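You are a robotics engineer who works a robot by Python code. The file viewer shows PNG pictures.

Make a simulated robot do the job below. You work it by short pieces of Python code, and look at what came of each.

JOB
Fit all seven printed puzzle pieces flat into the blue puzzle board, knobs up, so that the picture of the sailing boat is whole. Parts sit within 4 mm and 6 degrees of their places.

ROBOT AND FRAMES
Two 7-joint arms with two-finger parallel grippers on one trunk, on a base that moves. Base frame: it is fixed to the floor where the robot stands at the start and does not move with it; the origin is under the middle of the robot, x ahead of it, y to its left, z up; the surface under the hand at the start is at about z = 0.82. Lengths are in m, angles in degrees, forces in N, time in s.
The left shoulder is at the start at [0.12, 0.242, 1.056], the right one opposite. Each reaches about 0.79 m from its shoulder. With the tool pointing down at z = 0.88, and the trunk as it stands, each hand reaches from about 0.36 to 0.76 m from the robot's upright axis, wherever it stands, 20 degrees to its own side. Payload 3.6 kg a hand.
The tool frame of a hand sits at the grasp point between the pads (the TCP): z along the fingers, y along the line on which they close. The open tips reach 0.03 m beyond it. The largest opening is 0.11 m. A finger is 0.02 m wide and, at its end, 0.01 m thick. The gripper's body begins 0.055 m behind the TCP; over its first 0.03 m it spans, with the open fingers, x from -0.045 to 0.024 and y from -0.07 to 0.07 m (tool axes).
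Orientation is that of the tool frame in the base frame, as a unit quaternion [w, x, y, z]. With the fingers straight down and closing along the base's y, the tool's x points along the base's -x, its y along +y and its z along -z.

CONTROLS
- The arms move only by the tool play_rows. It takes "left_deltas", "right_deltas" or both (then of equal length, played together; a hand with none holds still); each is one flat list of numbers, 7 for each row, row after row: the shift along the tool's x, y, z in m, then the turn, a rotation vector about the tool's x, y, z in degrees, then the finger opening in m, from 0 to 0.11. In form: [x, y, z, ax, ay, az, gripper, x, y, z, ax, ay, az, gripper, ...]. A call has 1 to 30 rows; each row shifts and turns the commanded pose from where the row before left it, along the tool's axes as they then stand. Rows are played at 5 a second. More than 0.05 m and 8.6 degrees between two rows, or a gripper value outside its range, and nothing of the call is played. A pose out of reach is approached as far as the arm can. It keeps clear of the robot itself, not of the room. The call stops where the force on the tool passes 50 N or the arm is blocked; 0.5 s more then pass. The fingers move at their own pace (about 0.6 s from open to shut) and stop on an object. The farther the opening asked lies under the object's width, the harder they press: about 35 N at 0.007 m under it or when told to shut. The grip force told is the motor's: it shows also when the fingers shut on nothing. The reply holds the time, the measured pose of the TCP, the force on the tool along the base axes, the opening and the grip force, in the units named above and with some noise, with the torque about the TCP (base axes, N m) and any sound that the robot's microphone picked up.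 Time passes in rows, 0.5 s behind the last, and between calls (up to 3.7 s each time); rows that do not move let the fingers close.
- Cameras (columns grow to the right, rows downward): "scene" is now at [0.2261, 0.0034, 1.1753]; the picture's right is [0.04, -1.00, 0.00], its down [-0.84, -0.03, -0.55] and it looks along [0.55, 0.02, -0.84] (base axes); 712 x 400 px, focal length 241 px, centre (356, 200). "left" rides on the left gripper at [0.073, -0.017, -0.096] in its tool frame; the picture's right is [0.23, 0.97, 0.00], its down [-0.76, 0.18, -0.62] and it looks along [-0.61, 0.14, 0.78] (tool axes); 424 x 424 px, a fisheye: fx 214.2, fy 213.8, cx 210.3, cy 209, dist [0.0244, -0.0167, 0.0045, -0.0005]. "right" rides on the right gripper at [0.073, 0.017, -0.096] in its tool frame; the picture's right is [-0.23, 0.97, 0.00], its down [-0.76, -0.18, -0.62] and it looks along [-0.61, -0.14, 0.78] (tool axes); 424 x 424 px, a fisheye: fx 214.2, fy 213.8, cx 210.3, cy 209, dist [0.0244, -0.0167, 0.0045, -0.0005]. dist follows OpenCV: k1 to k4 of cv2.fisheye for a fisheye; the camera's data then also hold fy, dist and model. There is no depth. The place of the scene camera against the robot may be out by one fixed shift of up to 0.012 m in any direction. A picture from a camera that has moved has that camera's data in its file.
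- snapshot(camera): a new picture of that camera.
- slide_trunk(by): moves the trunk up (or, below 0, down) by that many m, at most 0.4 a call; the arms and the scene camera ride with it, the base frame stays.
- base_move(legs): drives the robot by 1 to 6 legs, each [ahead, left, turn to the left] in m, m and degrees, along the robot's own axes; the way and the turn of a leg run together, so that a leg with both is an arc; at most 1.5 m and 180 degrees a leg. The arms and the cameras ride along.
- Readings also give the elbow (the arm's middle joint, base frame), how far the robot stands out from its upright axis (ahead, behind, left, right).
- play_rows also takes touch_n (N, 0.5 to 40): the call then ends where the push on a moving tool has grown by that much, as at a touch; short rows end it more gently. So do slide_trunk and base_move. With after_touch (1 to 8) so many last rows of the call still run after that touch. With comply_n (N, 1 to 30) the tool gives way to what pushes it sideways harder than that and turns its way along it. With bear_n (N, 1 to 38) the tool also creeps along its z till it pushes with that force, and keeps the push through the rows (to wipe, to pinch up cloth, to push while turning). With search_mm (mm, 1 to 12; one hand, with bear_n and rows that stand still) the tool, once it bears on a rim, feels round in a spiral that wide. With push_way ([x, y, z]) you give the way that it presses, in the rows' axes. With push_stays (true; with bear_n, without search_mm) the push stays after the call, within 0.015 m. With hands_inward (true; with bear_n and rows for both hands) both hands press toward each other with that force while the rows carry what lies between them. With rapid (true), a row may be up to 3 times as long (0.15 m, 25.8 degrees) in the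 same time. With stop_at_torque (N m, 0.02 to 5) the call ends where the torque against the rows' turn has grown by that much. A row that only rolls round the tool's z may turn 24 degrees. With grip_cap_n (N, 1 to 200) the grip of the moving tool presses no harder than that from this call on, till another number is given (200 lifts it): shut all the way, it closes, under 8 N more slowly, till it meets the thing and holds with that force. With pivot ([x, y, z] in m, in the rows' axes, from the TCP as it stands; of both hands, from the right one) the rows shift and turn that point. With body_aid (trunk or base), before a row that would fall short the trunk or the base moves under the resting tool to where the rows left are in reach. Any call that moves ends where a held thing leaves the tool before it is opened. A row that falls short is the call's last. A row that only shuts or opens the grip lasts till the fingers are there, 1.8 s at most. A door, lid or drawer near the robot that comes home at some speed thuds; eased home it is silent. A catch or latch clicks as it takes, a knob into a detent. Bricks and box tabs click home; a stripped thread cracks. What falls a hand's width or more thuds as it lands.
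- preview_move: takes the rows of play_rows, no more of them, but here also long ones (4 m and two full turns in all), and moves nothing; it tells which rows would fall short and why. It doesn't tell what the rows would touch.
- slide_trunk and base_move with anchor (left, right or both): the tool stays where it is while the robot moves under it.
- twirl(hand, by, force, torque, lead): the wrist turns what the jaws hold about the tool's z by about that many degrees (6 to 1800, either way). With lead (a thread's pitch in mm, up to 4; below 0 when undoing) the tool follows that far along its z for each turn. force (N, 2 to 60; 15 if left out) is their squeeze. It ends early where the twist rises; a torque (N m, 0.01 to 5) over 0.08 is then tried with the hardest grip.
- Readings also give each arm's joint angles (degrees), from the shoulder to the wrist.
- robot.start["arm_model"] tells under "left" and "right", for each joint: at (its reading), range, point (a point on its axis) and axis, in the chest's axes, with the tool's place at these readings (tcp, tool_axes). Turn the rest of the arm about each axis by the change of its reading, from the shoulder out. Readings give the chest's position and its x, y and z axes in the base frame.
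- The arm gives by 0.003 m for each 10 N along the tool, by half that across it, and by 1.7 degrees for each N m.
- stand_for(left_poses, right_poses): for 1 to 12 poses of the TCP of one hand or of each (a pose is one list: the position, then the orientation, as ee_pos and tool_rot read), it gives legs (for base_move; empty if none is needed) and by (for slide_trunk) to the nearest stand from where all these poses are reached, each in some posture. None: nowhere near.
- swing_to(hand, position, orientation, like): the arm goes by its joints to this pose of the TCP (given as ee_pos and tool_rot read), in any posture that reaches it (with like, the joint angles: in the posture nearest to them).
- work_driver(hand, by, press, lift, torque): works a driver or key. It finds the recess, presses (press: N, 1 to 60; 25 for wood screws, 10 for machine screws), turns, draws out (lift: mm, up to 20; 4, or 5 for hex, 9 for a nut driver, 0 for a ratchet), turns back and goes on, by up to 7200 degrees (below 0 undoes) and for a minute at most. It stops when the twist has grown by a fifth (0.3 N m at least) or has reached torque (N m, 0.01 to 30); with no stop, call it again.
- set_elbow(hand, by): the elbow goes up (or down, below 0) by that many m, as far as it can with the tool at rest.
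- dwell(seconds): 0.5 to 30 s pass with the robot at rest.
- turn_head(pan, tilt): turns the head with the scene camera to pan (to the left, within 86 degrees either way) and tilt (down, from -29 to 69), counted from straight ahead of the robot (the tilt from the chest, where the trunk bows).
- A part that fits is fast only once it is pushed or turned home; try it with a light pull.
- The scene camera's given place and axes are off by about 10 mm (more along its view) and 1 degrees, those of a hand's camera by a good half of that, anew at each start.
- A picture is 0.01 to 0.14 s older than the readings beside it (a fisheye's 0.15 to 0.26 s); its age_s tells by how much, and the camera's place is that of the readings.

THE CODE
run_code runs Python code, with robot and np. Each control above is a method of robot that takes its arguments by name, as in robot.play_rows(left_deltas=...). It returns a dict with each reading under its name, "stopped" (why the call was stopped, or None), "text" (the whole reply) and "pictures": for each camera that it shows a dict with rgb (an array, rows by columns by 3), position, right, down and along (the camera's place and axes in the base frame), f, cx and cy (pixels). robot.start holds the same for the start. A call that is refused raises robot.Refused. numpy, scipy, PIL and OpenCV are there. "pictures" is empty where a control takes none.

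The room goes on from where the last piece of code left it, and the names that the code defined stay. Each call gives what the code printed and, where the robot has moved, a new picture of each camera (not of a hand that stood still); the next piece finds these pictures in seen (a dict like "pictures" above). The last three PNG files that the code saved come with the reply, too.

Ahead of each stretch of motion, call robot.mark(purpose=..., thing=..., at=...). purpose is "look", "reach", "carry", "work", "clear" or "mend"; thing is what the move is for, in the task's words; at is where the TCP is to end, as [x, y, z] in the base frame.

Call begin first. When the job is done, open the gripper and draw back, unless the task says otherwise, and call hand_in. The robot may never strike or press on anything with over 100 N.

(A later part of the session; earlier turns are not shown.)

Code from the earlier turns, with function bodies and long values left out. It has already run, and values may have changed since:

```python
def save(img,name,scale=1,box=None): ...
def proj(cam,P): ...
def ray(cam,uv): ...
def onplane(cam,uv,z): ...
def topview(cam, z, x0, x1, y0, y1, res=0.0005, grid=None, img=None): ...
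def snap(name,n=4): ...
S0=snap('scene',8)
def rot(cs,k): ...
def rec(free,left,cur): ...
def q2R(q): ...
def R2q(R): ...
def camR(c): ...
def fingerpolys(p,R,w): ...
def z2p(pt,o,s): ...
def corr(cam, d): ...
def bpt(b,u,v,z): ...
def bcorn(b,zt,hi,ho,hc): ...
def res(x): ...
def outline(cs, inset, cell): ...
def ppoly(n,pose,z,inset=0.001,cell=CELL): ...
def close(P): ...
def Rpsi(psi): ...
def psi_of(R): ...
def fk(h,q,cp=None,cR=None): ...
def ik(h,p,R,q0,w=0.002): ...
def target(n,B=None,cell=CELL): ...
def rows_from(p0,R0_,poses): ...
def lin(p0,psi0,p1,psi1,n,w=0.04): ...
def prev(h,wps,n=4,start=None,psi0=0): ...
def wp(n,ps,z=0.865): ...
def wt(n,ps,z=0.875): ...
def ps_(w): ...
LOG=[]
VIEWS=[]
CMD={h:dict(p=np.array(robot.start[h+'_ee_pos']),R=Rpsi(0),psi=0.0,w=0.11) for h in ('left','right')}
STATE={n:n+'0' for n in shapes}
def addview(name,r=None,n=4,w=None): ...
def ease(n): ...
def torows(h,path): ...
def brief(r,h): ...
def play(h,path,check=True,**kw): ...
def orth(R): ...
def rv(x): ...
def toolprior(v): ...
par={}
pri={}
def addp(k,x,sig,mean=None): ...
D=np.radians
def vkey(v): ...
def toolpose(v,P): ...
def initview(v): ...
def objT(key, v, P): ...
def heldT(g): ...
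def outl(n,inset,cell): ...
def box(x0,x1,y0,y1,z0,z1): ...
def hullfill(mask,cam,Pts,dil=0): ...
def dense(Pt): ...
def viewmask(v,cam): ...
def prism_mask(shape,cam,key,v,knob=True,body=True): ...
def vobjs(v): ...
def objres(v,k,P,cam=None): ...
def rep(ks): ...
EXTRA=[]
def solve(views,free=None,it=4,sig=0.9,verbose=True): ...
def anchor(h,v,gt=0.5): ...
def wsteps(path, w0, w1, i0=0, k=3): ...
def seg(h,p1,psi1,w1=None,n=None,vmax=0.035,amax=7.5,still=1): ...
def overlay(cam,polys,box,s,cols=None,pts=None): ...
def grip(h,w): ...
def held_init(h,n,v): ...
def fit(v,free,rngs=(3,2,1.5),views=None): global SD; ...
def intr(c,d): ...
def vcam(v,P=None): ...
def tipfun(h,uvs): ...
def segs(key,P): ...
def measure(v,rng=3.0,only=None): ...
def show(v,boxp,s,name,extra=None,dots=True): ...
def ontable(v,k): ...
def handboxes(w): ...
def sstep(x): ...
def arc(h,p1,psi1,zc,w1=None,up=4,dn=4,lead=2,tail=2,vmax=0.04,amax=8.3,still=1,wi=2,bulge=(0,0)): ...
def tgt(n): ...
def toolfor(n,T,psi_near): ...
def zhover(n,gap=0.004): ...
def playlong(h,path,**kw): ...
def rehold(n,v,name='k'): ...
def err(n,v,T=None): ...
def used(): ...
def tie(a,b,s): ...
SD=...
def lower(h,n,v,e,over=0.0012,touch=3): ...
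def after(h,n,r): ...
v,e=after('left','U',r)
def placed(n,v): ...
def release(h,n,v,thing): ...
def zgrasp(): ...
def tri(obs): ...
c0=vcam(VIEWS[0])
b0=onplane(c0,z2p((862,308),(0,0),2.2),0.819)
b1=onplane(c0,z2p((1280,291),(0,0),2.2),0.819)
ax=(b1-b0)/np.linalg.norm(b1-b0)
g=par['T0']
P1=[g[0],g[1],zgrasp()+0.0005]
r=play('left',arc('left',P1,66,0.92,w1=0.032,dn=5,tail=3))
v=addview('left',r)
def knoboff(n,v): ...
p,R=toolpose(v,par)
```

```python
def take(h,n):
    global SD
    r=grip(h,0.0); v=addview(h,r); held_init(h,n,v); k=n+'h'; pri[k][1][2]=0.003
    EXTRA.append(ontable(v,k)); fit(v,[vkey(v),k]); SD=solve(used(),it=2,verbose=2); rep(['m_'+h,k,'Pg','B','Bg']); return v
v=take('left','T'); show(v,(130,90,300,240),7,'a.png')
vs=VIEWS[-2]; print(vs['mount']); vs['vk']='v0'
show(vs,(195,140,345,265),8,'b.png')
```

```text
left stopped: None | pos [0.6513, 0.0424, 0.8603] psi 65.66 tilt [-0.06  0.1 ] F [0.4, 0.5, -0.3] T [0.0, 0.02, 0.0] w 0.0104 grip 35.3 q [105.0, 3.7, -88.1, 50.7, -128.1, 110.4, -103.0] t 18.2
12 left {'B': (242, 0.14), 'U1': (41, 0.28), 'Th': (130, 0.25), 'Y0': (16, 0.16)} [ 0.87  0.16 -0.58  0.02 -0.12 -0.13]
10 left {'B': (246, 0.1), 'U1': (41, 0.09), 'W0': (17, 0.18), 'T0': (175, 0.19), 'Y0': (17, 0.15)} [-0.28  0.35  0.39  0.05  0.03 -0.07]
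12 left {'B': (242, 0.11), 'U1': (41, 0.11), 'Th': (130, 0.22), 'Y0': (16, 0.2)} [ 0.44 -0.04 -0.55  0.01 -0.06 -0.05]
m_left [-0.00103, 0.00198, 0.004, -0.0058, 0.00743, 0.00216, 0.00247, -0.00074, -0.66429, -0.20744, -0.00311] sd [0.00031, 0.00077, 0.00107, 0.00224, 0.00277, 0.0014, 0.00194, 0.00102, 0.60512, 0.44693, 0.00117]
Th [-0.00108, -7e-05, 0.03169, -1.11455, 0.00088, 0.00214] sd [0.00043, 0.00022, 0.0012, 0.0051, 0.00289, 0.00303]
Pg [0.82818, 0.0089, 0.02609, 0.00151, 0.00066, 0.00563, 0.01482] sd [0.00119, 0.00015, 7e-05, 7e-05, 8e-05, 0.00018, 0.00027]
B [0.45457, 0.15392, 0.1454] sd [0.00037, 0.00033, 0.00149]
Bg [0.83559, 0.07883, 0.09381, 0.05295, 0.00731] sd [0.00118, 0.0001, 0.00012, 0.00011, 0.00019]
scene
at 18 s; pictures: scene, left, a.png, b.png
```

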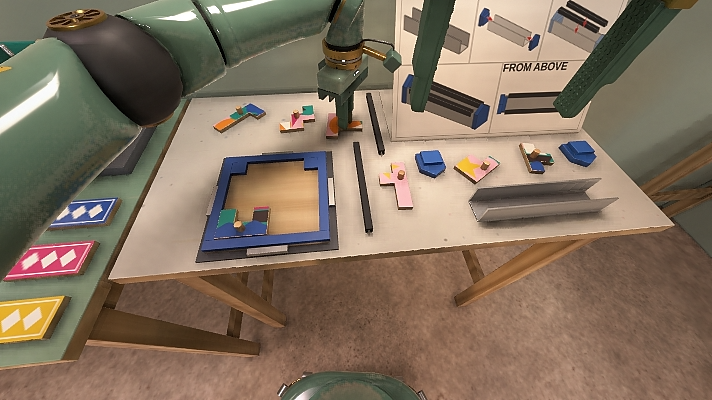

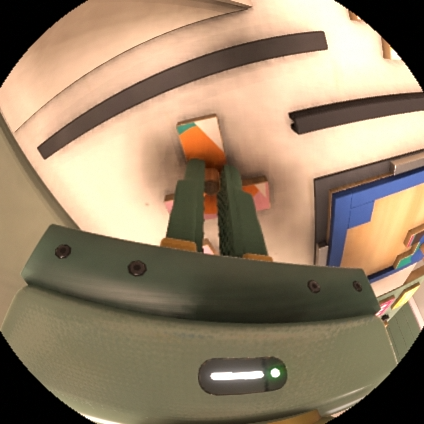

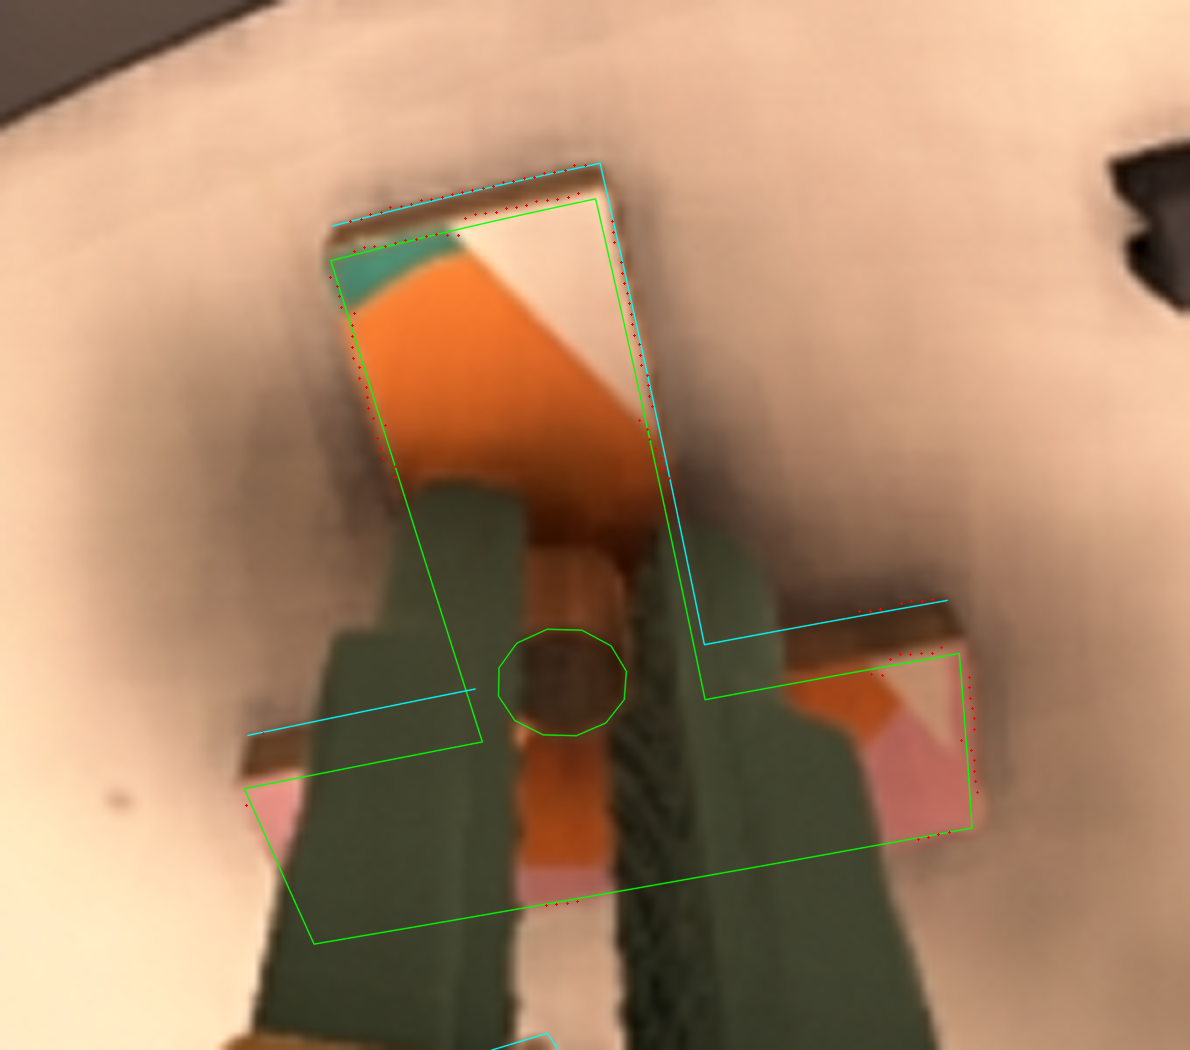

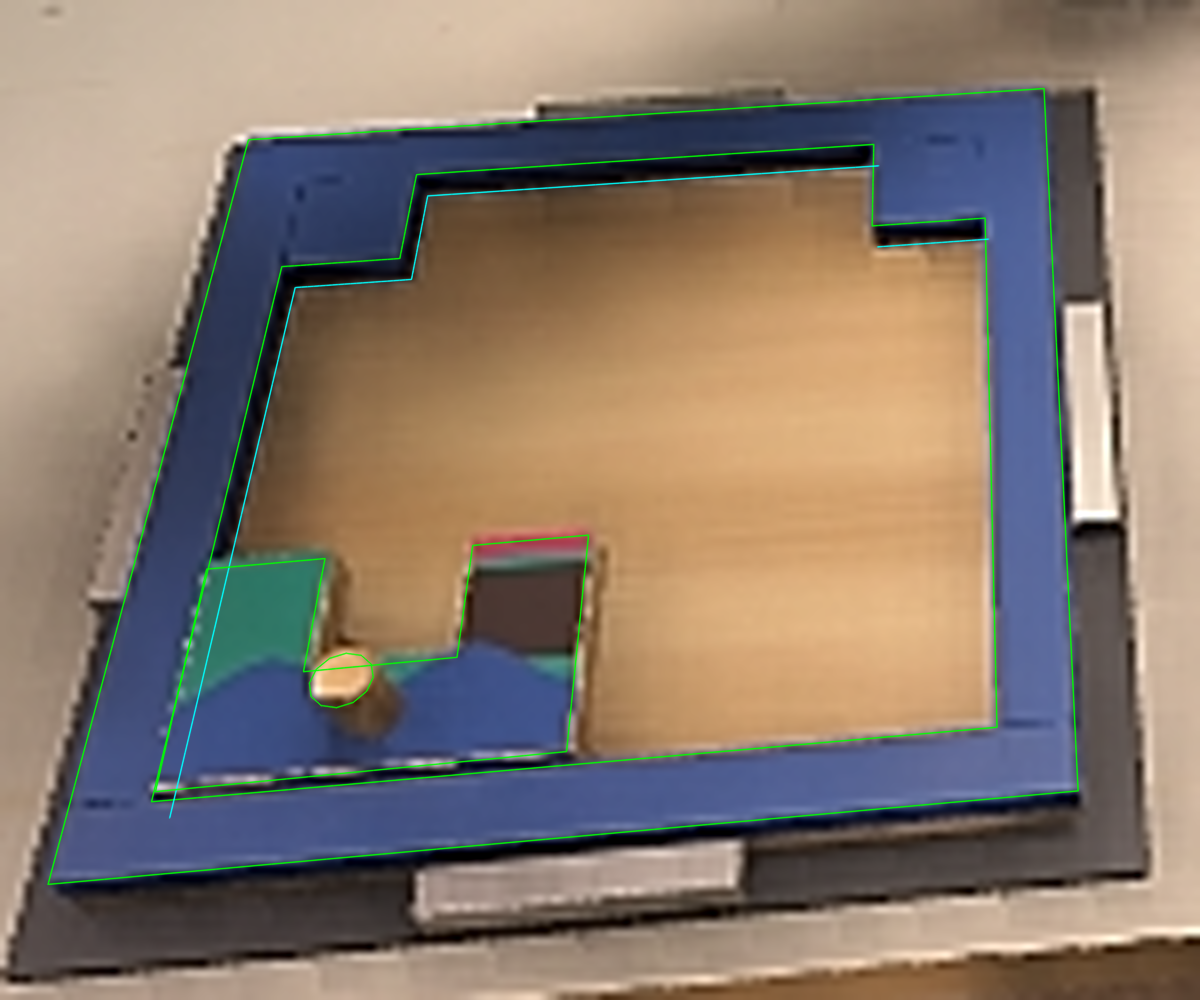

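```python
print(S0['position'],S0['along'],S0['right'],vs['cam']['position'],vs['cam']['along'],vs['cam']['right'], LOG[-1][2]['chest position'])
par['Bg']=np.r_[par['Bg'],0.0021]; pri['Bg']=(np.r_[pri['Bg'][0],0.0021],np.r_[pri['Bg'][1],0.0002])
def objT(key,v,P):
    if key[0]=='B':
        b=P[key]; z=P['Bg'][0]
    elif key[1]=='0':
        b=P[key]; z=P['Pg'][0]
    elif key[1]=='1':
        b=P[key]; z=P['Bg'][0]+P['Bg'][5]
    else:
        p,R=toolpose(v,P) if v['mount']!='scene' else toolpose(v['hv'],P)
        t,Rr=heldT(P[key]); return p+R@t,R@Rr
    c,s=np.cos(b[2]),np.sin(b[2]); return np.array([b[0],b[1],z]),np.array([[s,c,0],[-c,s,0],[0,0,1.]])
def segs(key,P):
    out=[]
    def ring(V,z,kind,ccw=True):
        for i in range(len(V)):
            a,b=V[i],V[(i+1)%len(V)]; t=(b-a)/np.hypot(*(b-a)); nn=np.array([t[1],-t[0],0])*(1 if ccw else -1)
            out.append((np.array([a[0],a[1],z]),np.array([b[0],b[1],z]),nn,kind))
    if key[0]=='B':
        _,hi,ho,hc,dp=P['Bg'][:5]
        ring(np.array([(-ho,-ho),(ho,-ho),(ho,ho),(-ho,ho)]),0,'top')
        V=np.array([(-hi,-hi),(hi,-hi),(hi,hc),(hc,hc),(hc,hi),(-hc,hi),(-hc,hc),(-hi,hc)])
        ring(V,0,'itop',False); ring(V,-dp,'bot',False)
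    else:
        g=P['Pg']; n=key[0]
        ring(outl(n,g[3],g[2]),0,'top'); ring(outl(n,g[4],g[2]),-g[1],'bot')
        a=np.arange(12)*np.pi/6; ring(np.stack([np.cos(a),np.sin(a)],1)*g[5]*1.02,g[6],'knob')
        ring(outl(n,g[4],g[2]),0,'body')
    return out
def status():
    for n,k in STATE.items():
        if k[1]=='1':
            T=tgt(n); b=par[k]; c,s=np.cos(par['B'][2]),np.sin(par['B'][2]); d=(b[:2]-T[:2])*1000
            print('  placed',n,'away %.2f left %.2f mm, turn %.2f deg'%(c*d[0]+s*d[1],-s*d[0]+c*d[1],(np.degrees(b[2]-T[2])+180)%360-180))
def sceneview(vs,skip=()):
    vs.pop('vk',None); vs['skip']=skip; initview(vs); fit(vs,[vkey(vs)]+[k for k in vs['state'].values() if k[1]=='1'])
status(); sceneview(vs,('T0',)); status()
SD=solve(used(),it=2,verbose=4); status(); rep(['Bg','Pg','Th'])
show(vs,(195,140,345,265),8,'b.png')
```

```text
[0.2261 0.0034 1.1753] [ 0.547   0.0213 -0.8369] [ 0.039  -0.9992  0.    ] [0.2264 0.0033 1.1749] [ 0.5468  0.0214 -0.837 ] [ 0.039  -0.9992 -0.0001] [0.1023, -0.0005, 1.0615]
  placed U away -0.43 left 1.02 mm, turn 0.66 deg
11 scene {'B': (522, 0.14), 'U1': (93, 0.26), 'L0': (78, 0.15), 'W0': (60, 0.13), 'Y0': (85, 0.23), 'P0': (64, 0.2), 't0': (74, 0.13)} [ 0.24  0.06  0.18  0.03  0.01 -0.02]
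  placed U away 0.60 left 0.33 mm, turn 0.04 deg
9 left {'B': (442, 0.12), 'Uk': (128, 0.14), 'Y0': (61, 0.19)} [-0.66  0.04 -0.13 -0.06 -0.04  0.15]
10 left {'B': (246, 0.1), 'U1': (41, 0.12), 'W0': (17, 0.22), 'T0': (175, 0.2), 'Y0': (17, 0.17)} [-0.34  0.36  0.39  0.06  0.03 -0.06]
11 scene {'B': (522, 0.14), 'U1': (93, 0.24), 'L0': (78, 0.15), 'W0': (60, 0.13), 'Y0': (85, 0.2), 'P0': (64, 0.18), 't0': (74, 0.12)} [ 0.12  0.03  0.09  0.02  0.01 -0.01]
12 left {'B': (242, 0.1), 'U1': (41, 0.13), 'Th': (130, 0.22), 'Y0': (16, 0.22)} [ 0.4  -0.05 -0.53  0.01 -0.06 -0.04]
  placed U away 0.49 left 0.29 mm, turn 0.17 deg
Bg [0.83556, 0.07884, 0.09383, 0.05296, 0.00738, 0.00214] sd [0.00118, 0.0001, 0.00012, 0.00011, 0.00019, 0.00016]
Pg [0.82818, 0.00887, 0.02608, 0.00153, 0.00067, 0.00562, 0.01483] sd [0.00118, 0.00015, 6e-05, 6e-05, 8e-05, 0.00018, 0.00027]
Th [-0.00095, -4e-05, 0.03171, -1.1147, 0.00091, 0.00216] sd [0.00042, 0.00022, 0.0012, 0.00509, 0.00289, 0.00303]
at 18 s; pictures: b.png
```

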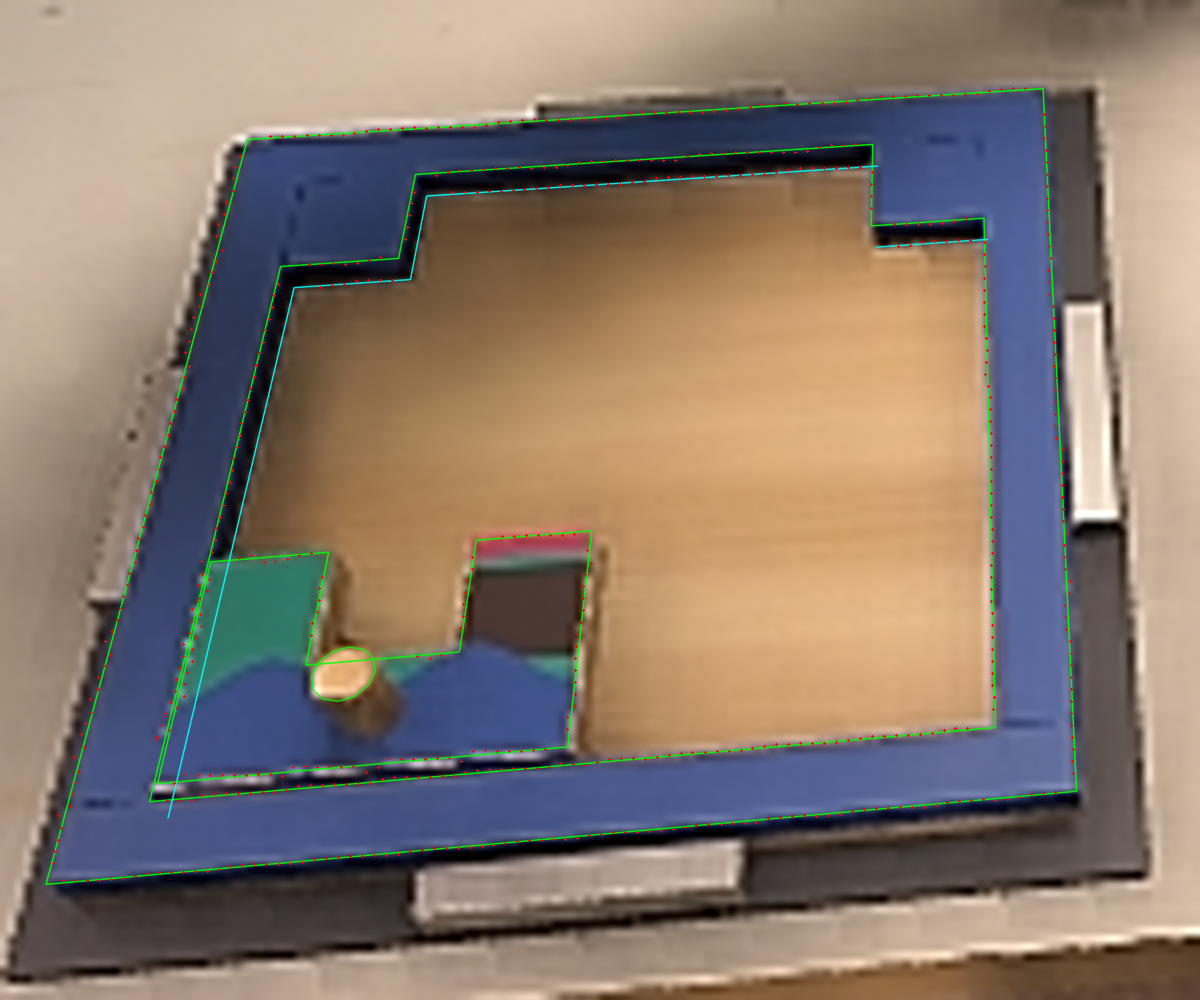

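```python
def hover(h,n,psi_near,thing,zc=0.915,gap=0.005,T=None,**kw):
    global SD
    T=tgt(n) if T is None else T
    xy,a=toolfor(n,T,psi_near); z=zhover(n,gap); print('aim',xy,a,z)
    robot.mark(purpose='carry',thing=thing,at=[float(xy[0]),float(xy[1]),float(z-gap-0.0066)])
    r=playlong(h,arc(h,np.r_[xy,z],a,zc,still=2,**kw)); return look(h,n,r,T)
def look(h,n,r,T=None):
    global SD
    v=addview(h,r); rehold(n,v); k=n+'k'; initview(v); fit(v,[vkey(v),k]); rep([n+'h',k]); err(n,v,T)
    EXTRA.append(tie(n+'h',k,[.0003,.0002,.0003,D(1),D(.3),D(.7)])); pri[k]=(pri[k][0],np.array([.003,.0004,.003,D(5),D(1),D(2)]))
    SD=solve(used(),it=2,verbose=1); rep(['m_'+h,k,'B']); status(); return v,err(n,v,T)
v=VIEWS[12]; anchor('left',v)
v,e=hover('left','T',-18,'T-shaped puzzle piece')
show(v,(60,0,400,250),4.5,'a.png')
```

```text
anchor [ 0.53 -1.55 -0.37] -0.27 [ 0.14 -0.01  0.  ]
aim [0.4721 0.1174] -17.81380785388194 0.8811478893640766
left stopped: None | pos [0.4718, 0.1185, 0.8794] psi -18.06 tilt [ 0.21 -0.15] F [-0.6, 0.1, -1.3] T [0.01, -0.01, 0.0] w 0.0104 grip 35.4 q [111.1, 35.1, -92.7, 115.2, -120.7, 106.9, -152.0] t 22.5
13 left {'B': (1034, 0.17), 'U1': (258, 0.25), 'L0': (19, 0.15), 'Tk': (111, 0.28), 'Y0': (130, 0.35), 'P0': (19, 0.23)} [-0.77 -1.15 -0.54 -0.08 -0.2  -0.01]
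Th [-0.00095, -4e-05, 0.03171, -1.1147, 0.00091, 0.00216] sd 
Tk [-0.00107, -0.00024, 0.03167, -1.10702, 0.00171, 0.01058] sd [0.00018, 0.00012, 0.00031, 0.00422, 0.00472, 0.00937]
piece T off by mm,mm,deg [-0.5  -0.39  0.24] bottom above rim mm 3.6 tilt [0.28 0.1 ]
13 left {'B': (1034, 0.16), 'U1': (258, 0.21), 'L0': (19, 0.16), 'Tk': (111, 0.27), 'Y0': (130, 0.29), 'P0': (19, 0.23)} [-0.6  -0.7  -0.44 -0.09 -0.11 -0.  ]
m_left [-0.00099, 0.00197, 0.00425, -0.00613, 0.01059, 0.00195, 0.00231, -0.00106, 0.09595, -0.26262, -0.00231] sd [0.00027, 0.00072, 0.00096, 0.00202, 0.00243, 0.00133, 0.0017, 0.00083, 0.51885, 0.40158, 0.00106]
Tk [-0.00132, -0.00026, 0.03169, -1.10783, 0.00165, 0.00783] sd [0.00038, 0.00019, 0.00111, 0.0046, 0.00514, 0.00831]
B [0.45482, 0.1541, 0.14595] sd [0.00032, 0.00026, 0.00141]
  placed U away 0.36 left 0.66 mm, turn 0.05 deg
piece T off by mm,mm,deg [-0.13 -0.04  0.2 ] bottom above rim mm 3.7 tilt [0.21 0.15]
at 23 s; pictures: scene, left, a.png
```

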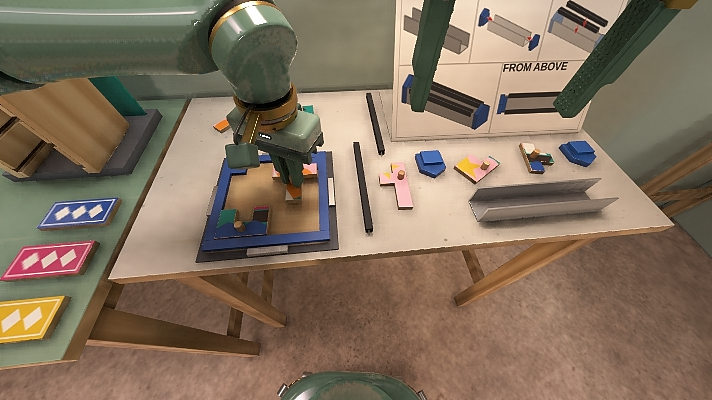

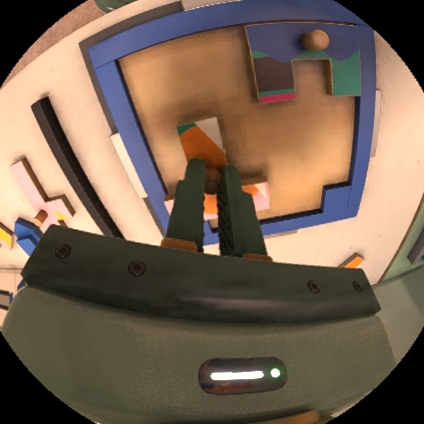

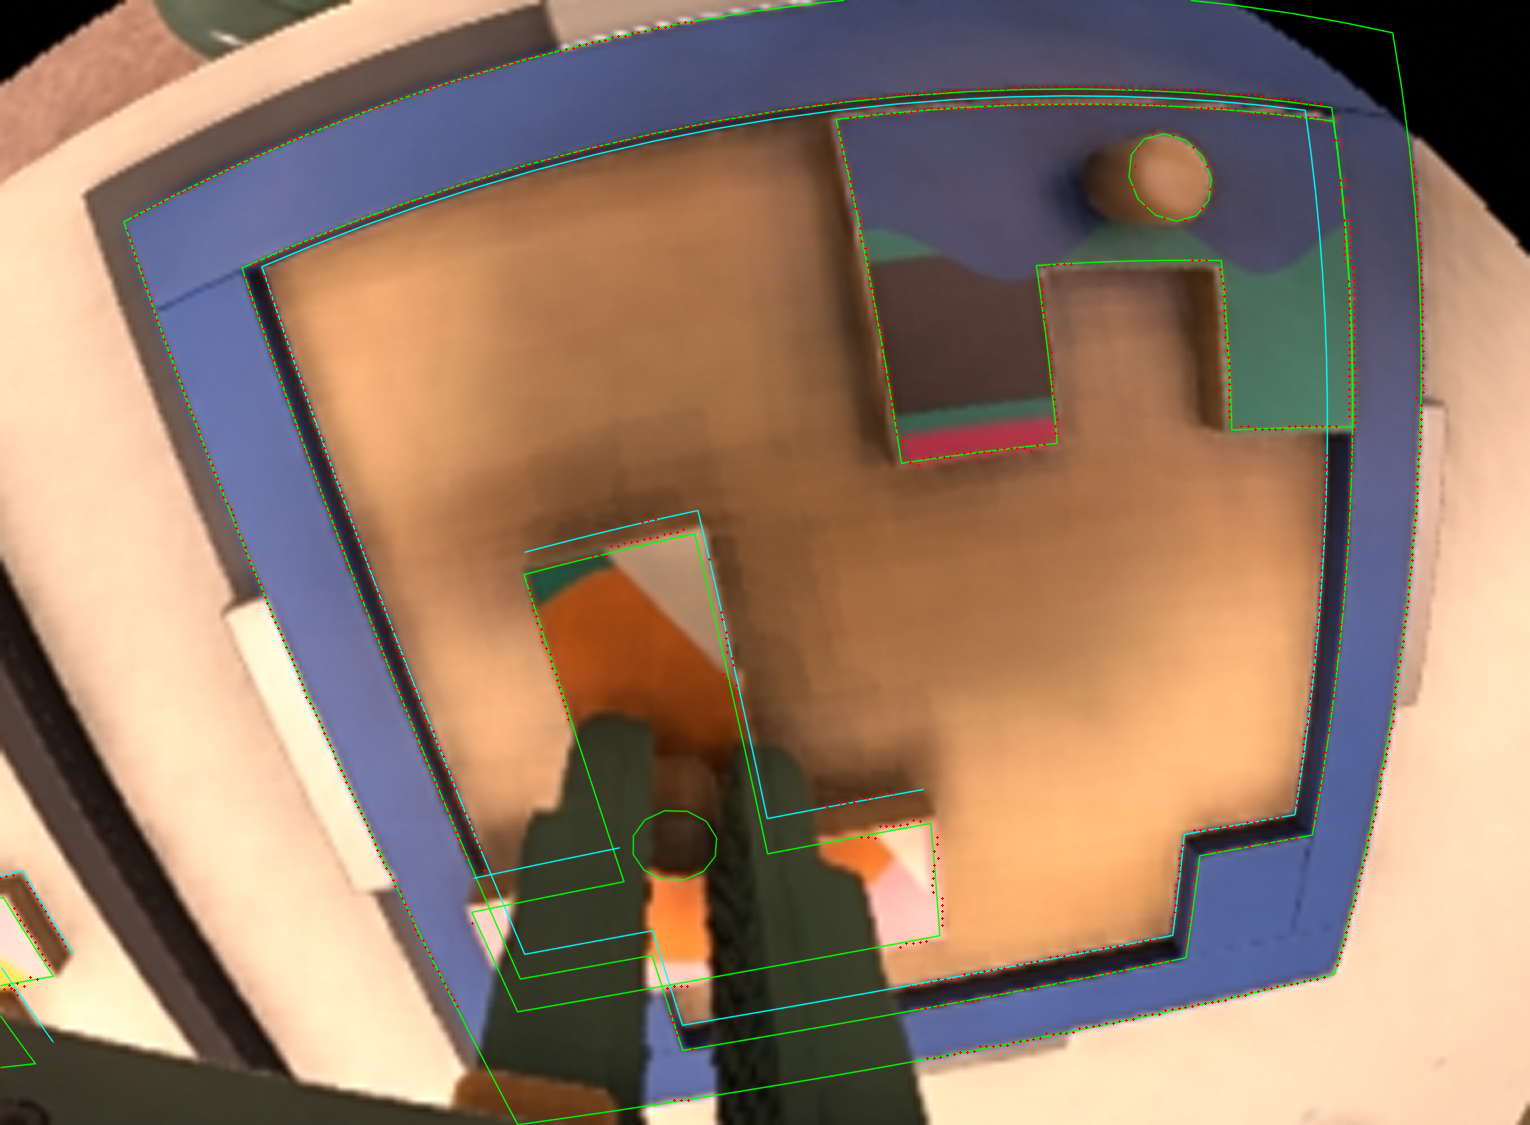

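```python
e[2]=0.05
r=lower('left','T',v,e); v,e=after('left','T',r); rep(['Tk'])
show(v,(120,90,330,250),7,'a.png')
```

```text
left stopped: None | pos [0.4721, 0.1184, 0.8694] psi -18.06 tilt [ 0.32 -0.17] F [0.1, -0.1, 0.9] T [0.05, -0.01, -0.04] w 0.0104 grip 35.2 q [109.9, 35.1, -93.5, 115.4, -121.7, 105.7, -151.3] t 24.0
14 left {'B': (1053, 0.13), 'U1': (274, 0.2), 'L0': (7, 0.03), 'Tk': (115, 0.24), 'Y0': (127, 0.28), 'P0': (18, 0.43)} [-0.03 -1.47  0.17 -0.13 -0.05  0.06]
piece T off by mm,mm,deg [ 0.15 -0.57 -0.1 ] bottom above rim mm -6.9 tilt [0.08 0.21]
Tk [-0.00122, -0.00016, 0.03174, -1.11304, 0.00196, 0.00608] sd [0.00014, 0.00011, 0.00024, 0.00401, 0.00449, 0.00785]
at 24 s; pictures: scene, left, a.png
```

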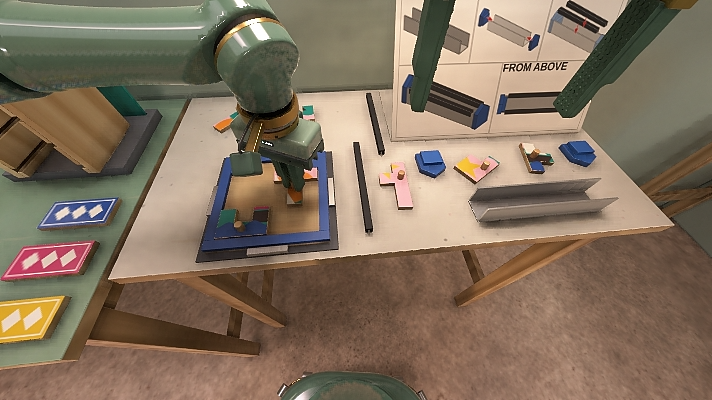

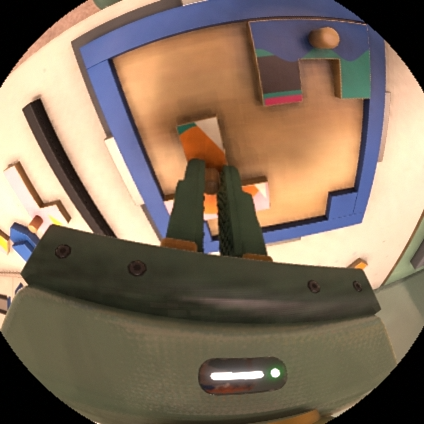

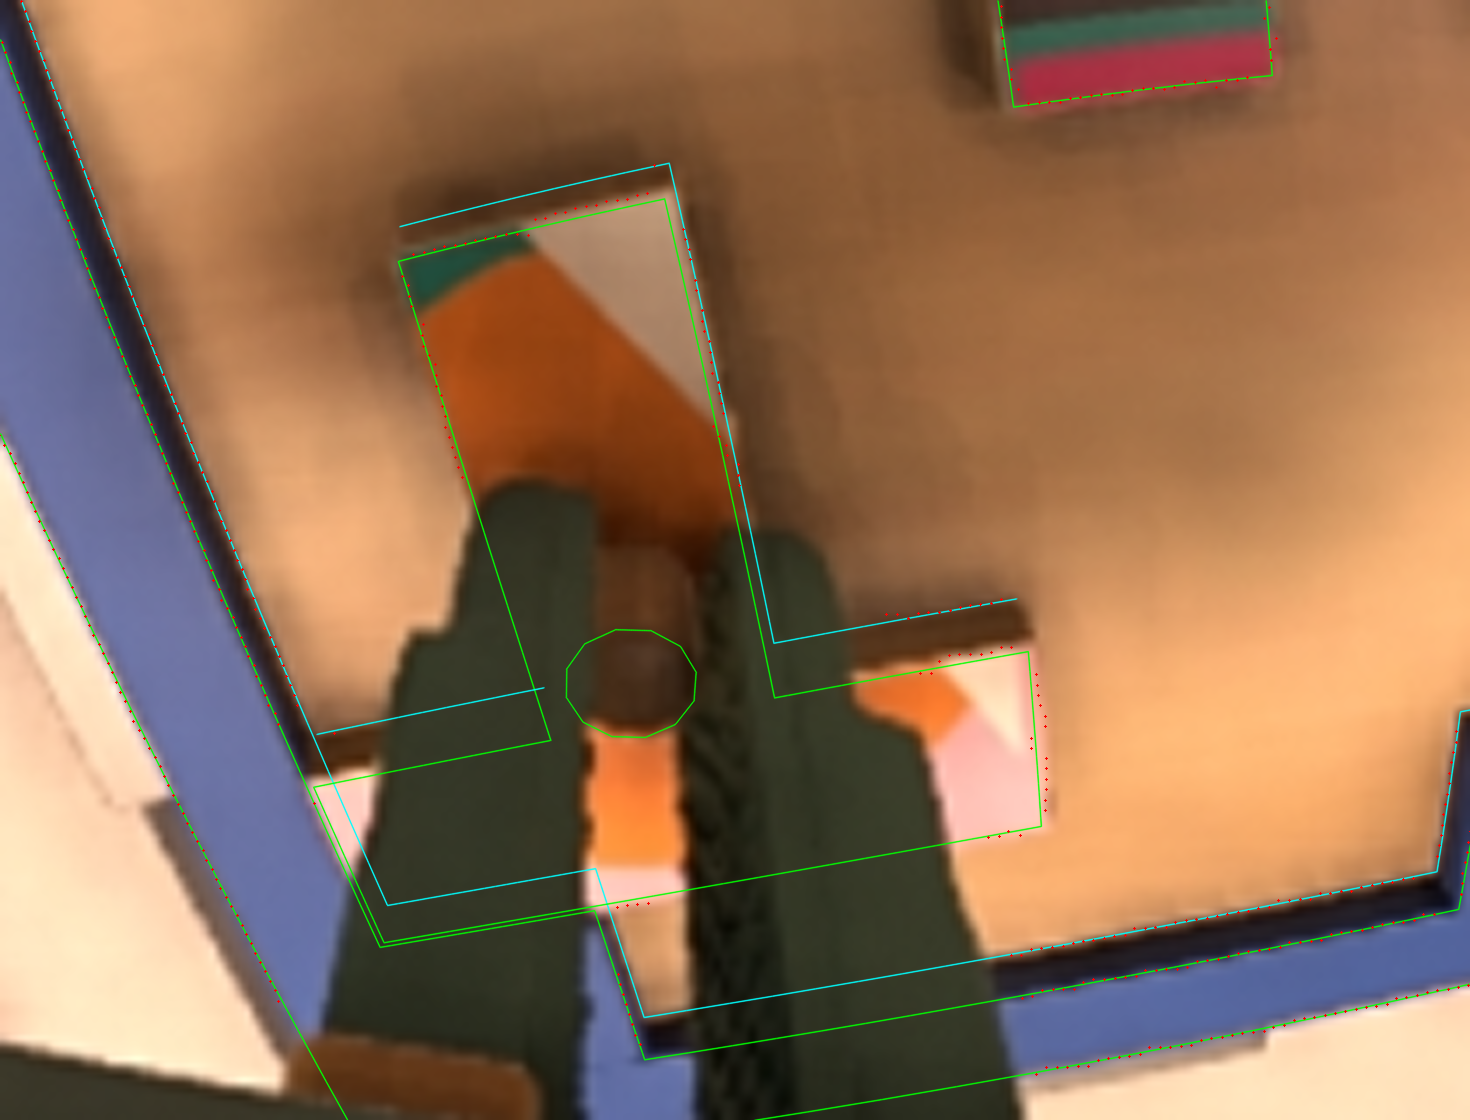

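```python
def seated(v,k):
    def f(P):
        t,R=objT(k,v,P); return np.r_[(t[2]-P['Bg'][0]-P['Bg'][5])/0.0003]
    return ([k,vkey(v),'Bg'],f)
EXTRA.append(seated(VIEWS[9],'Uk'));EXTRA.append(seated(v,'Tk'))
SD=solve(used(),it=2,verbose=2); e=err('T',v); err('T',VIEWS[13]); err('U',VIEWS[9]); status(); rep(['Bg','Pg','m_left'])
g=par['W0']; print((np.degrees(tgt('W')[2]-g[2])+180)%360-180)
```

```text
13 left {'B': (1034, 0.16), 'U1': (258, 0.18), 'L0': (19, 0.17), 'Tk': (111, 0.29), 'Y0': (130, 0.26), 'P0': (19, 0.26)} [-0.63 -0.3  -0.47 -0.08 -0.1  -0.01]
14 left {'B': (1053, 0.12), 'U1': (274, 0.2), 'L0': (7, 0.06), 'Tk': (115, 0.27), 'Y0': (127, 0.26), 'P0': (18, 0.38)} [-0.06 -1.07  0.14 -0.12 -0.03  0.05]
piece T off by mm,mm,deg [ 0.14 -0.69 -0.01] bottom above rim mm -6.7 tilt [0.25 0.14]
piece T off by mm,mm,deg [-0.57 -0.36 -0.05] bottom above rim mm 3.8 tilt [0.28 0.13]
piece U off by mm,mm,deg [-0.4   0.41  0.2 ] bottom above rim mm -6.7 tilt [-0.36  0.07]
  placed U away 0.29 left 0.76 mm, turn 0.06 deg
Bg [0.83542, 0.07875, 0.09372, 0.05285, 0.00738, 0.00198] sd [0.00108, 9e-05, 0.00011, 9e-05, 0.00011, 0.00013]
Pg [0.828, 0.00872, 0.02596, 0.00136, 0.00053, 0.00573, 0.01502] sd [0.00109, 0.00012, 5e-05, 4e-05, 6e-05, 0.00012, 0.00021]
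m_left [-0.00108, 0.00212, 0.00457, -0.00618, 0.01202, 0.00163, 0.00198, -0.00091, 0.38807, -0.2765, -0.00169] sd [0.00026, 0.00071, 0.00094, 0.0019, 0.00225, 0.0013, 0.00162, 0.00077, 0.47438, 0.38207, 0.00101]
175.64230714875646
at 24 s; pictures: none, as the robot has not moved
```

```python
def arc(h,p1,psi1,zc,w1=None,up=4,dn=4,lead=2,tail=2,vmax=0.04,amax=8.45,still=1,wi=2,bulge=(0,0)):
    c=CMD[h]; p0=c['p']; p1=np.array(p1,float); m=3
    while True:
        vel=np.minimum(1,np.minimum((np.arange(m)+0.5),(m-0.5-np.arange(m)))/min(2.5,m/3)); vel/=vel.sum()
        if vel.max()*np.linalg.norm((p1-p0)[:2])<=vmax and vel.max()*abs(psi1-c['psi'])<=amax: break
        m+=1
    n=lead+m+tail; t=np.arange(1,n+1); s=np.r_[np.zeros(lead),np.cumsum(vel),np.ones(tail)]
    z=p0[2]+(zc-p0[2])*sstep(t/up)+(p1[2]-zc)*sstep((t-(n-dn))/dn)
    path=[(np.r_[p0[:2]+(p1-p0)[:2]*s[i]+np.array(bulge)*np.sin(np.pi*s[i]),z[i]],c['psi']+(psi1-c['psi'])*s[i],0) for i in range(n)]
    path+=[path[-1]]*still
    return wsteps(path,c['w'],c['w'] if w1 is None else w1,wi,2)
def release(h,n,v,thing,nudge=None,wopen=0.026):
    anchor(h,v,0.0); placed(n,v); p=CMD[h]['p']
    robot.mark(purpose='clear',thing=thing,at=[float(p[0]),float(p[1]),float(p[2]+0.04)])
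    if nudge is None: return grip(h,wopen)
    d=np.r_[nudge[0],nudge[1],0]/1000; a=CMD[h]['psi']+nudge[2]; par[n+'1']+=[d[0],d[1],D(nudge[2])]; pri[n+'1'][0][:]=par[n+'1']
    return play(h,[(p+d,a,0.0),(p+d,a,wopen)],check=False)
def reach(h,n,psi,thing,zc=0.92,**kw):
    g=par[n+'0']; P1=[g[0],g[1],zgrasp()+kw.pop('dz',0)]
    robot.mark(purpose='reach',thing=thing,at=[float(x) for x in P1])
    r=playlong(h,arc(h,P1,psi,zc,w1=0.032,dn=5,tail=3,**kw)); v=addview(h,r); vs=addview('scene'); initview(v)
    fit(v,[vkey(v),n+'0']); knoboff(n,v); p,R=toolpose(v,par)
    show(v,(20,20,400,250),4,'a.png',extra=fingerpolys(p,R,v['w'])); return v,vs
r=release('left','T',v,'T-shaped puzzle piece',nudge=(-0.1,0.5,0))
v,vs=reach('left','W',20,'W-shaped puzzle piece')
sceneview(vs,('W0','L0')); status(); show(vs,(195,140,345,265),8,'b.png')
```

```text
anchor [-0.03  0.44  0.3 ] -0.11 [-0.2  -0.27 -0.  ]
left stopped: None | pos [0.4717, 0.1188, 0.868] psi -18.06 tilt [ 0.34 -0.05] F [-0.2, -0.1, -0.2] T [-0.02, 0.0, -0.01] w 0.0259 grip 0.1 q [109.8, 35.1, -93.5, 115.2, -121.7, 105.6, -151.4] t 24.7
left stopped: None | pos [0.6715, 0.1521, 0.8587] psi 19.81 tilt [-0.21 -0.15] F [0.3, -0.3, 0.7] T [-0.03, 0.01, 0.0] w 0.0317 grip 0.0 q [107.9, 17.6, -95.3, 56.0, -118.9, 105.0, -155.2] t 27.7
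15 left {'B': (159, 0.11), 'L0': (158, 0.29), 'W0': (269, 0.26)} [-0.26  0.61  1.65  0.1   0.01 -0.18]
knob base in the tool frame, mm [ 0.15 -0.63 32.44]
16 scene {'B': (518, 0.16), 'U1': (97, 0.2), 'T1': (80, 0.22), 'Y0': (83, 0.24), 'P0': (65, 0.18), 't0': (78, 0.15)} [ 0.12  0.07  0.34  0.03  0.01 -0.03]
  placed U away 0.35 left 0.32 mm, turn 0.14 deg
  placed T away -0.44 left 0.03 mm, turn -0.27 deg
at 28 s; pictures: scene, left, a.png, b.png
```

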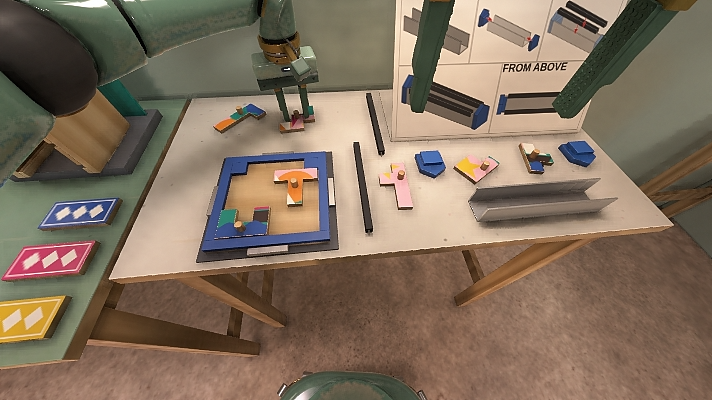

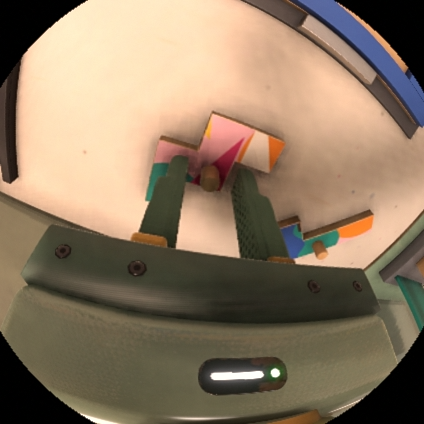

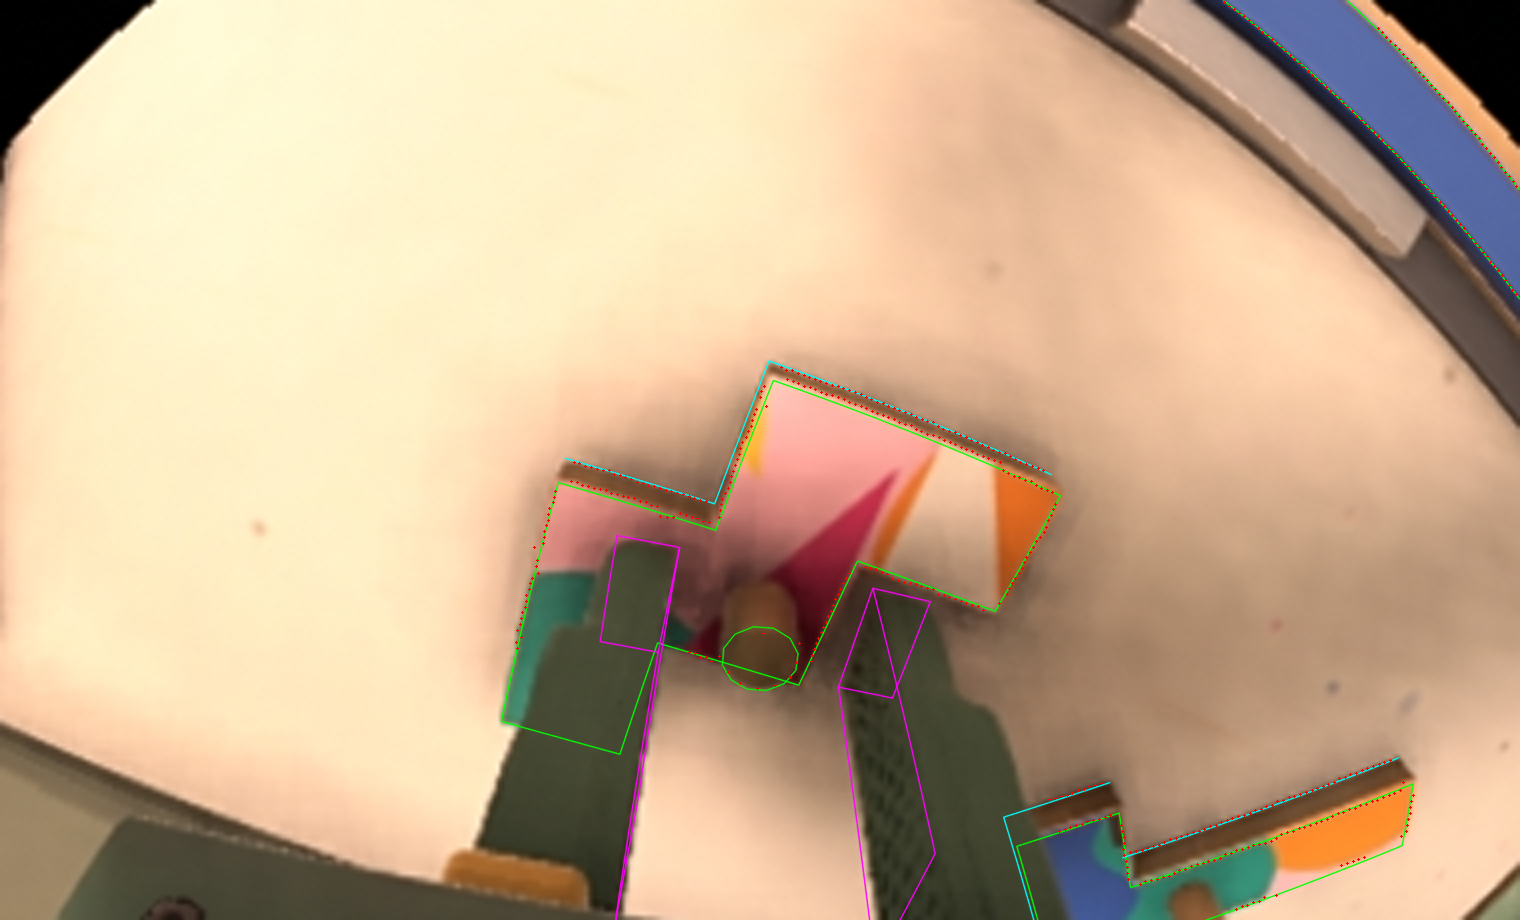

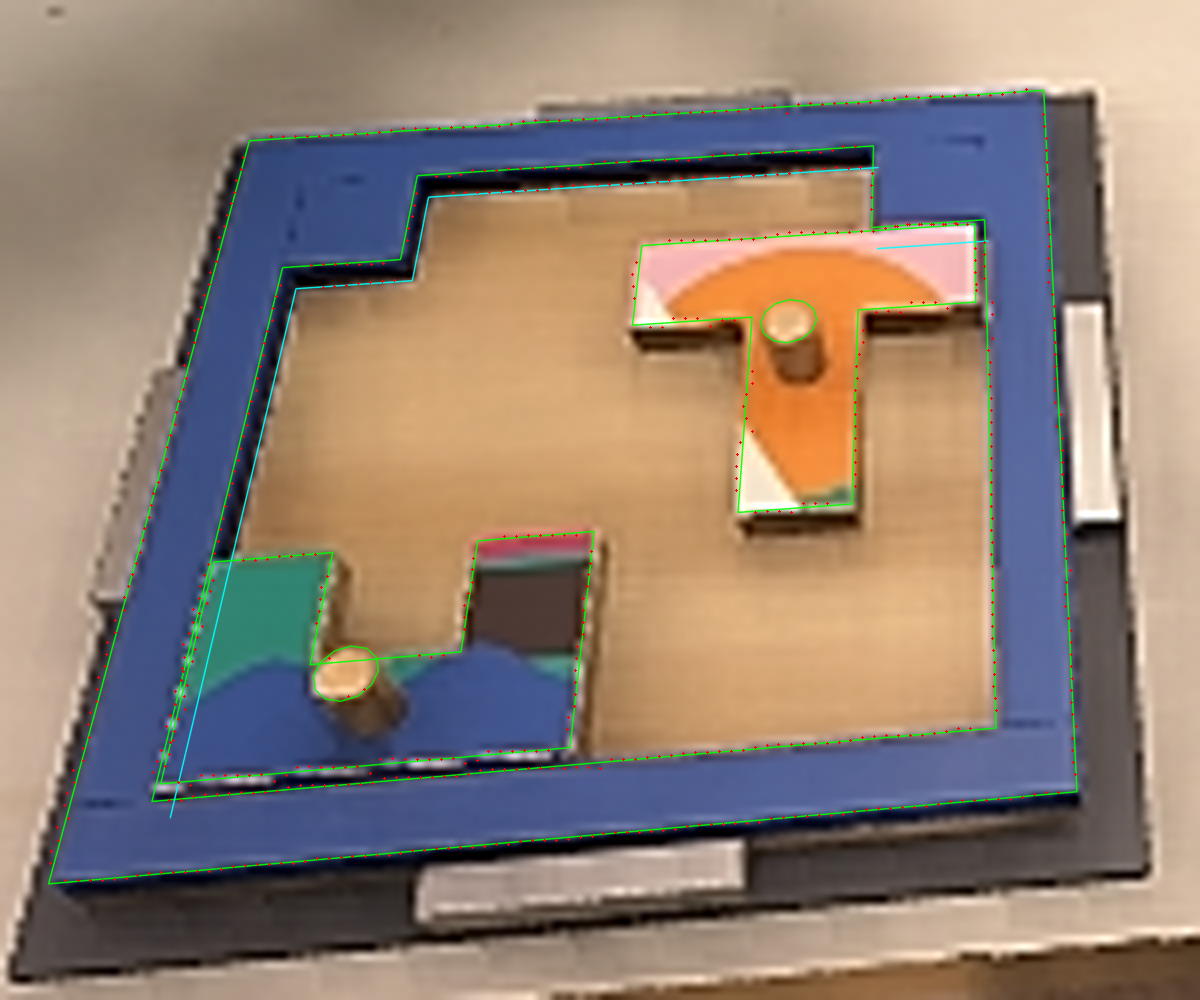

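```python
v=take('left','W'); show(v,(130,90,300,240),6,'b.png'); anchor('left',v); status()
assert 0.008<LOG[-1][2]['left_width']<0.013
v,e=hover('left','W',195,'W-shaped puzzle piece')
show(v,(60,0,400,250),4.5,'a.png')
```

```text
left stopped: None | pos [0.672, 0.1522, 0.859] psi 19.81 tilt [-0.21 -0.15] F [-0.3, 0.4, 0.7] T [0.02, -0.01, 0.0] w 0.0107 grip 35.5 q [108.0, 17.4, -95.3, 55.7, -118.9, 105.1, -155.3] t 28.2
17 left {'B': (132, 0.11), 'L0': (185, 0.24), 'Wh': (265, 0.25)} [-0.45  0.35 -0.39 -0.01  0.02 -0.13]
16 scene {'B': (518, 0.16), 'U1': (97, 0.21), 'T1': (80, 0.21), 'Y0': (83, 0.22), 'P0': (65, 0.2), 't0': (78, 0.14)} [ 0.06  0.05  0.19  0.02  0.01 -0.02]
17 left {'B': (132, 0.1), 'L0': (185, 0.22), 'Wh': (265, 0.2)} [-0.35  0.21 -0.62 -0.02  0.02 -0.11]
m_left [-0.00101, 0.00209, 0.00444, -0.00614, 0.01212, 0.00256, 0.0021, -0.00124, 0.53405, -0.23275, -0.00163] sd [0.00023, 0.00068, 0.00088, 0.00178, 0.00215, 0.00116, 0.00157, 0.00074, 0.45568, 0.35307, 0.00094]
Wh [0.00012, 4e-05, 0.03058, -0.10787, -0.00126, -0.00317] sd [0.00031, 0.00018, 0.00103, 0.00289, 0.00277, 0.00296]
Pg [0.82785, 0.00884, 0.02601, 0.00141, 0.00064, 0.00573, 0.01499] sd [0.00102, 0.0001, 4e-05, 4e-05, 4e-05, 0.00011, 0.00018]
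B [0.45503, 0.15423, 0.14584] sd [0.00027, 0.00022, 0.00122]
Bg [0.83526, 0.07879, 0.09379, 0.05286, 0.00736, 0.00197] sd [0.00102, 8e-05, 0.0001, 8e-05, 0.00011, 0.00012]
anchor [ 0.25  0.36 -1.29] -0.25 [-0.17  0.1   0.  ]
  placed U away 0.37 left 0.70 mm, turn 0.05 deg
  placed T away -0.42 left 0.19 mm, turn -0.25 deg
aim [0.4402 0.1652] 194.53651997913983 0.8796887039896075
left stopped: None | pos [0.4397, 0.1652, 0.8793] psi -165.41 tilt [ 0.14 -0.21] F [0.2, -0.2, -0.8] T [0.0, -0.05, -0.01] w 0.0107 grip 35.2 q [89.6, 42.9, -68.1, 125.5, -143.2, 132.9, 45.4] t 34.4
18 left {'B': (1003, 0.14), 'U1': (78, 0.21), 'Wk': (233, 0.16), 'T1': (155, 0.41), 'Y0': (120, 0.3)} [-0.47  0.54 -0.41 -0.07 -0.03  0.17]
Wh [0.00012, 4e-05, 0.03058, -0.10787, -0.00126, -0.00317] sd 
Wk [0.00011, 2e-05, 0.03064, -0.10504, -0.00193, -0.00615] sd [0.0001, 9e-05, 0.00024, 0.00292, 0.00475, 0.01021]
piece W off by mm,mm,deg [-0.61 -0.27  0.41] bottom above rim mm 4.4 tilt [0.18 0.44]
18 left {'B': (1003, 0.12), 'U1': (78, 0.18), 'Wk': (233, 0.15), 'T1': (155, 0.15), 'Y0': (120, 0.29)} [-0.25  0.39 -0.37 -0.06 -0.01  0.16]
m_left [-0.00117, 0.0022, 0.00446, -0.0062, 0.01324, 0.00242, 0.00184, -0.0013, 0.66478, -0.19288, -0.00154] sd [0.00019, 0.00063, 0.00081, 0.00171, 0.00205, 0.00111, 0.00153, 0.00071, 0.43716, 0.33812, 0.00091]
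Wk [5e-05, -5e-05, 0.03057, -0.10435, -0.00186, -0.00491] sd [0.00024, 0.00015, 0.00097, 0.00323, 0.00508, 0.00862]
B [0.45514, 0.15413, 0.14602] sd [0.0002, 0.00018, 0.00117]
  placed U away 0.31 left 0.73 mm, turn 0.07 deg
  placed T away -0.26 left 0.80 mm, turn 0.04 deg
piece W off by mm,mm,deg [-0.48 -0.36  0.44] bottom above rim mm 4.4 tilt [0.13 0.41]
at 34 s; pictures: scene, left, b.png, a.png
```

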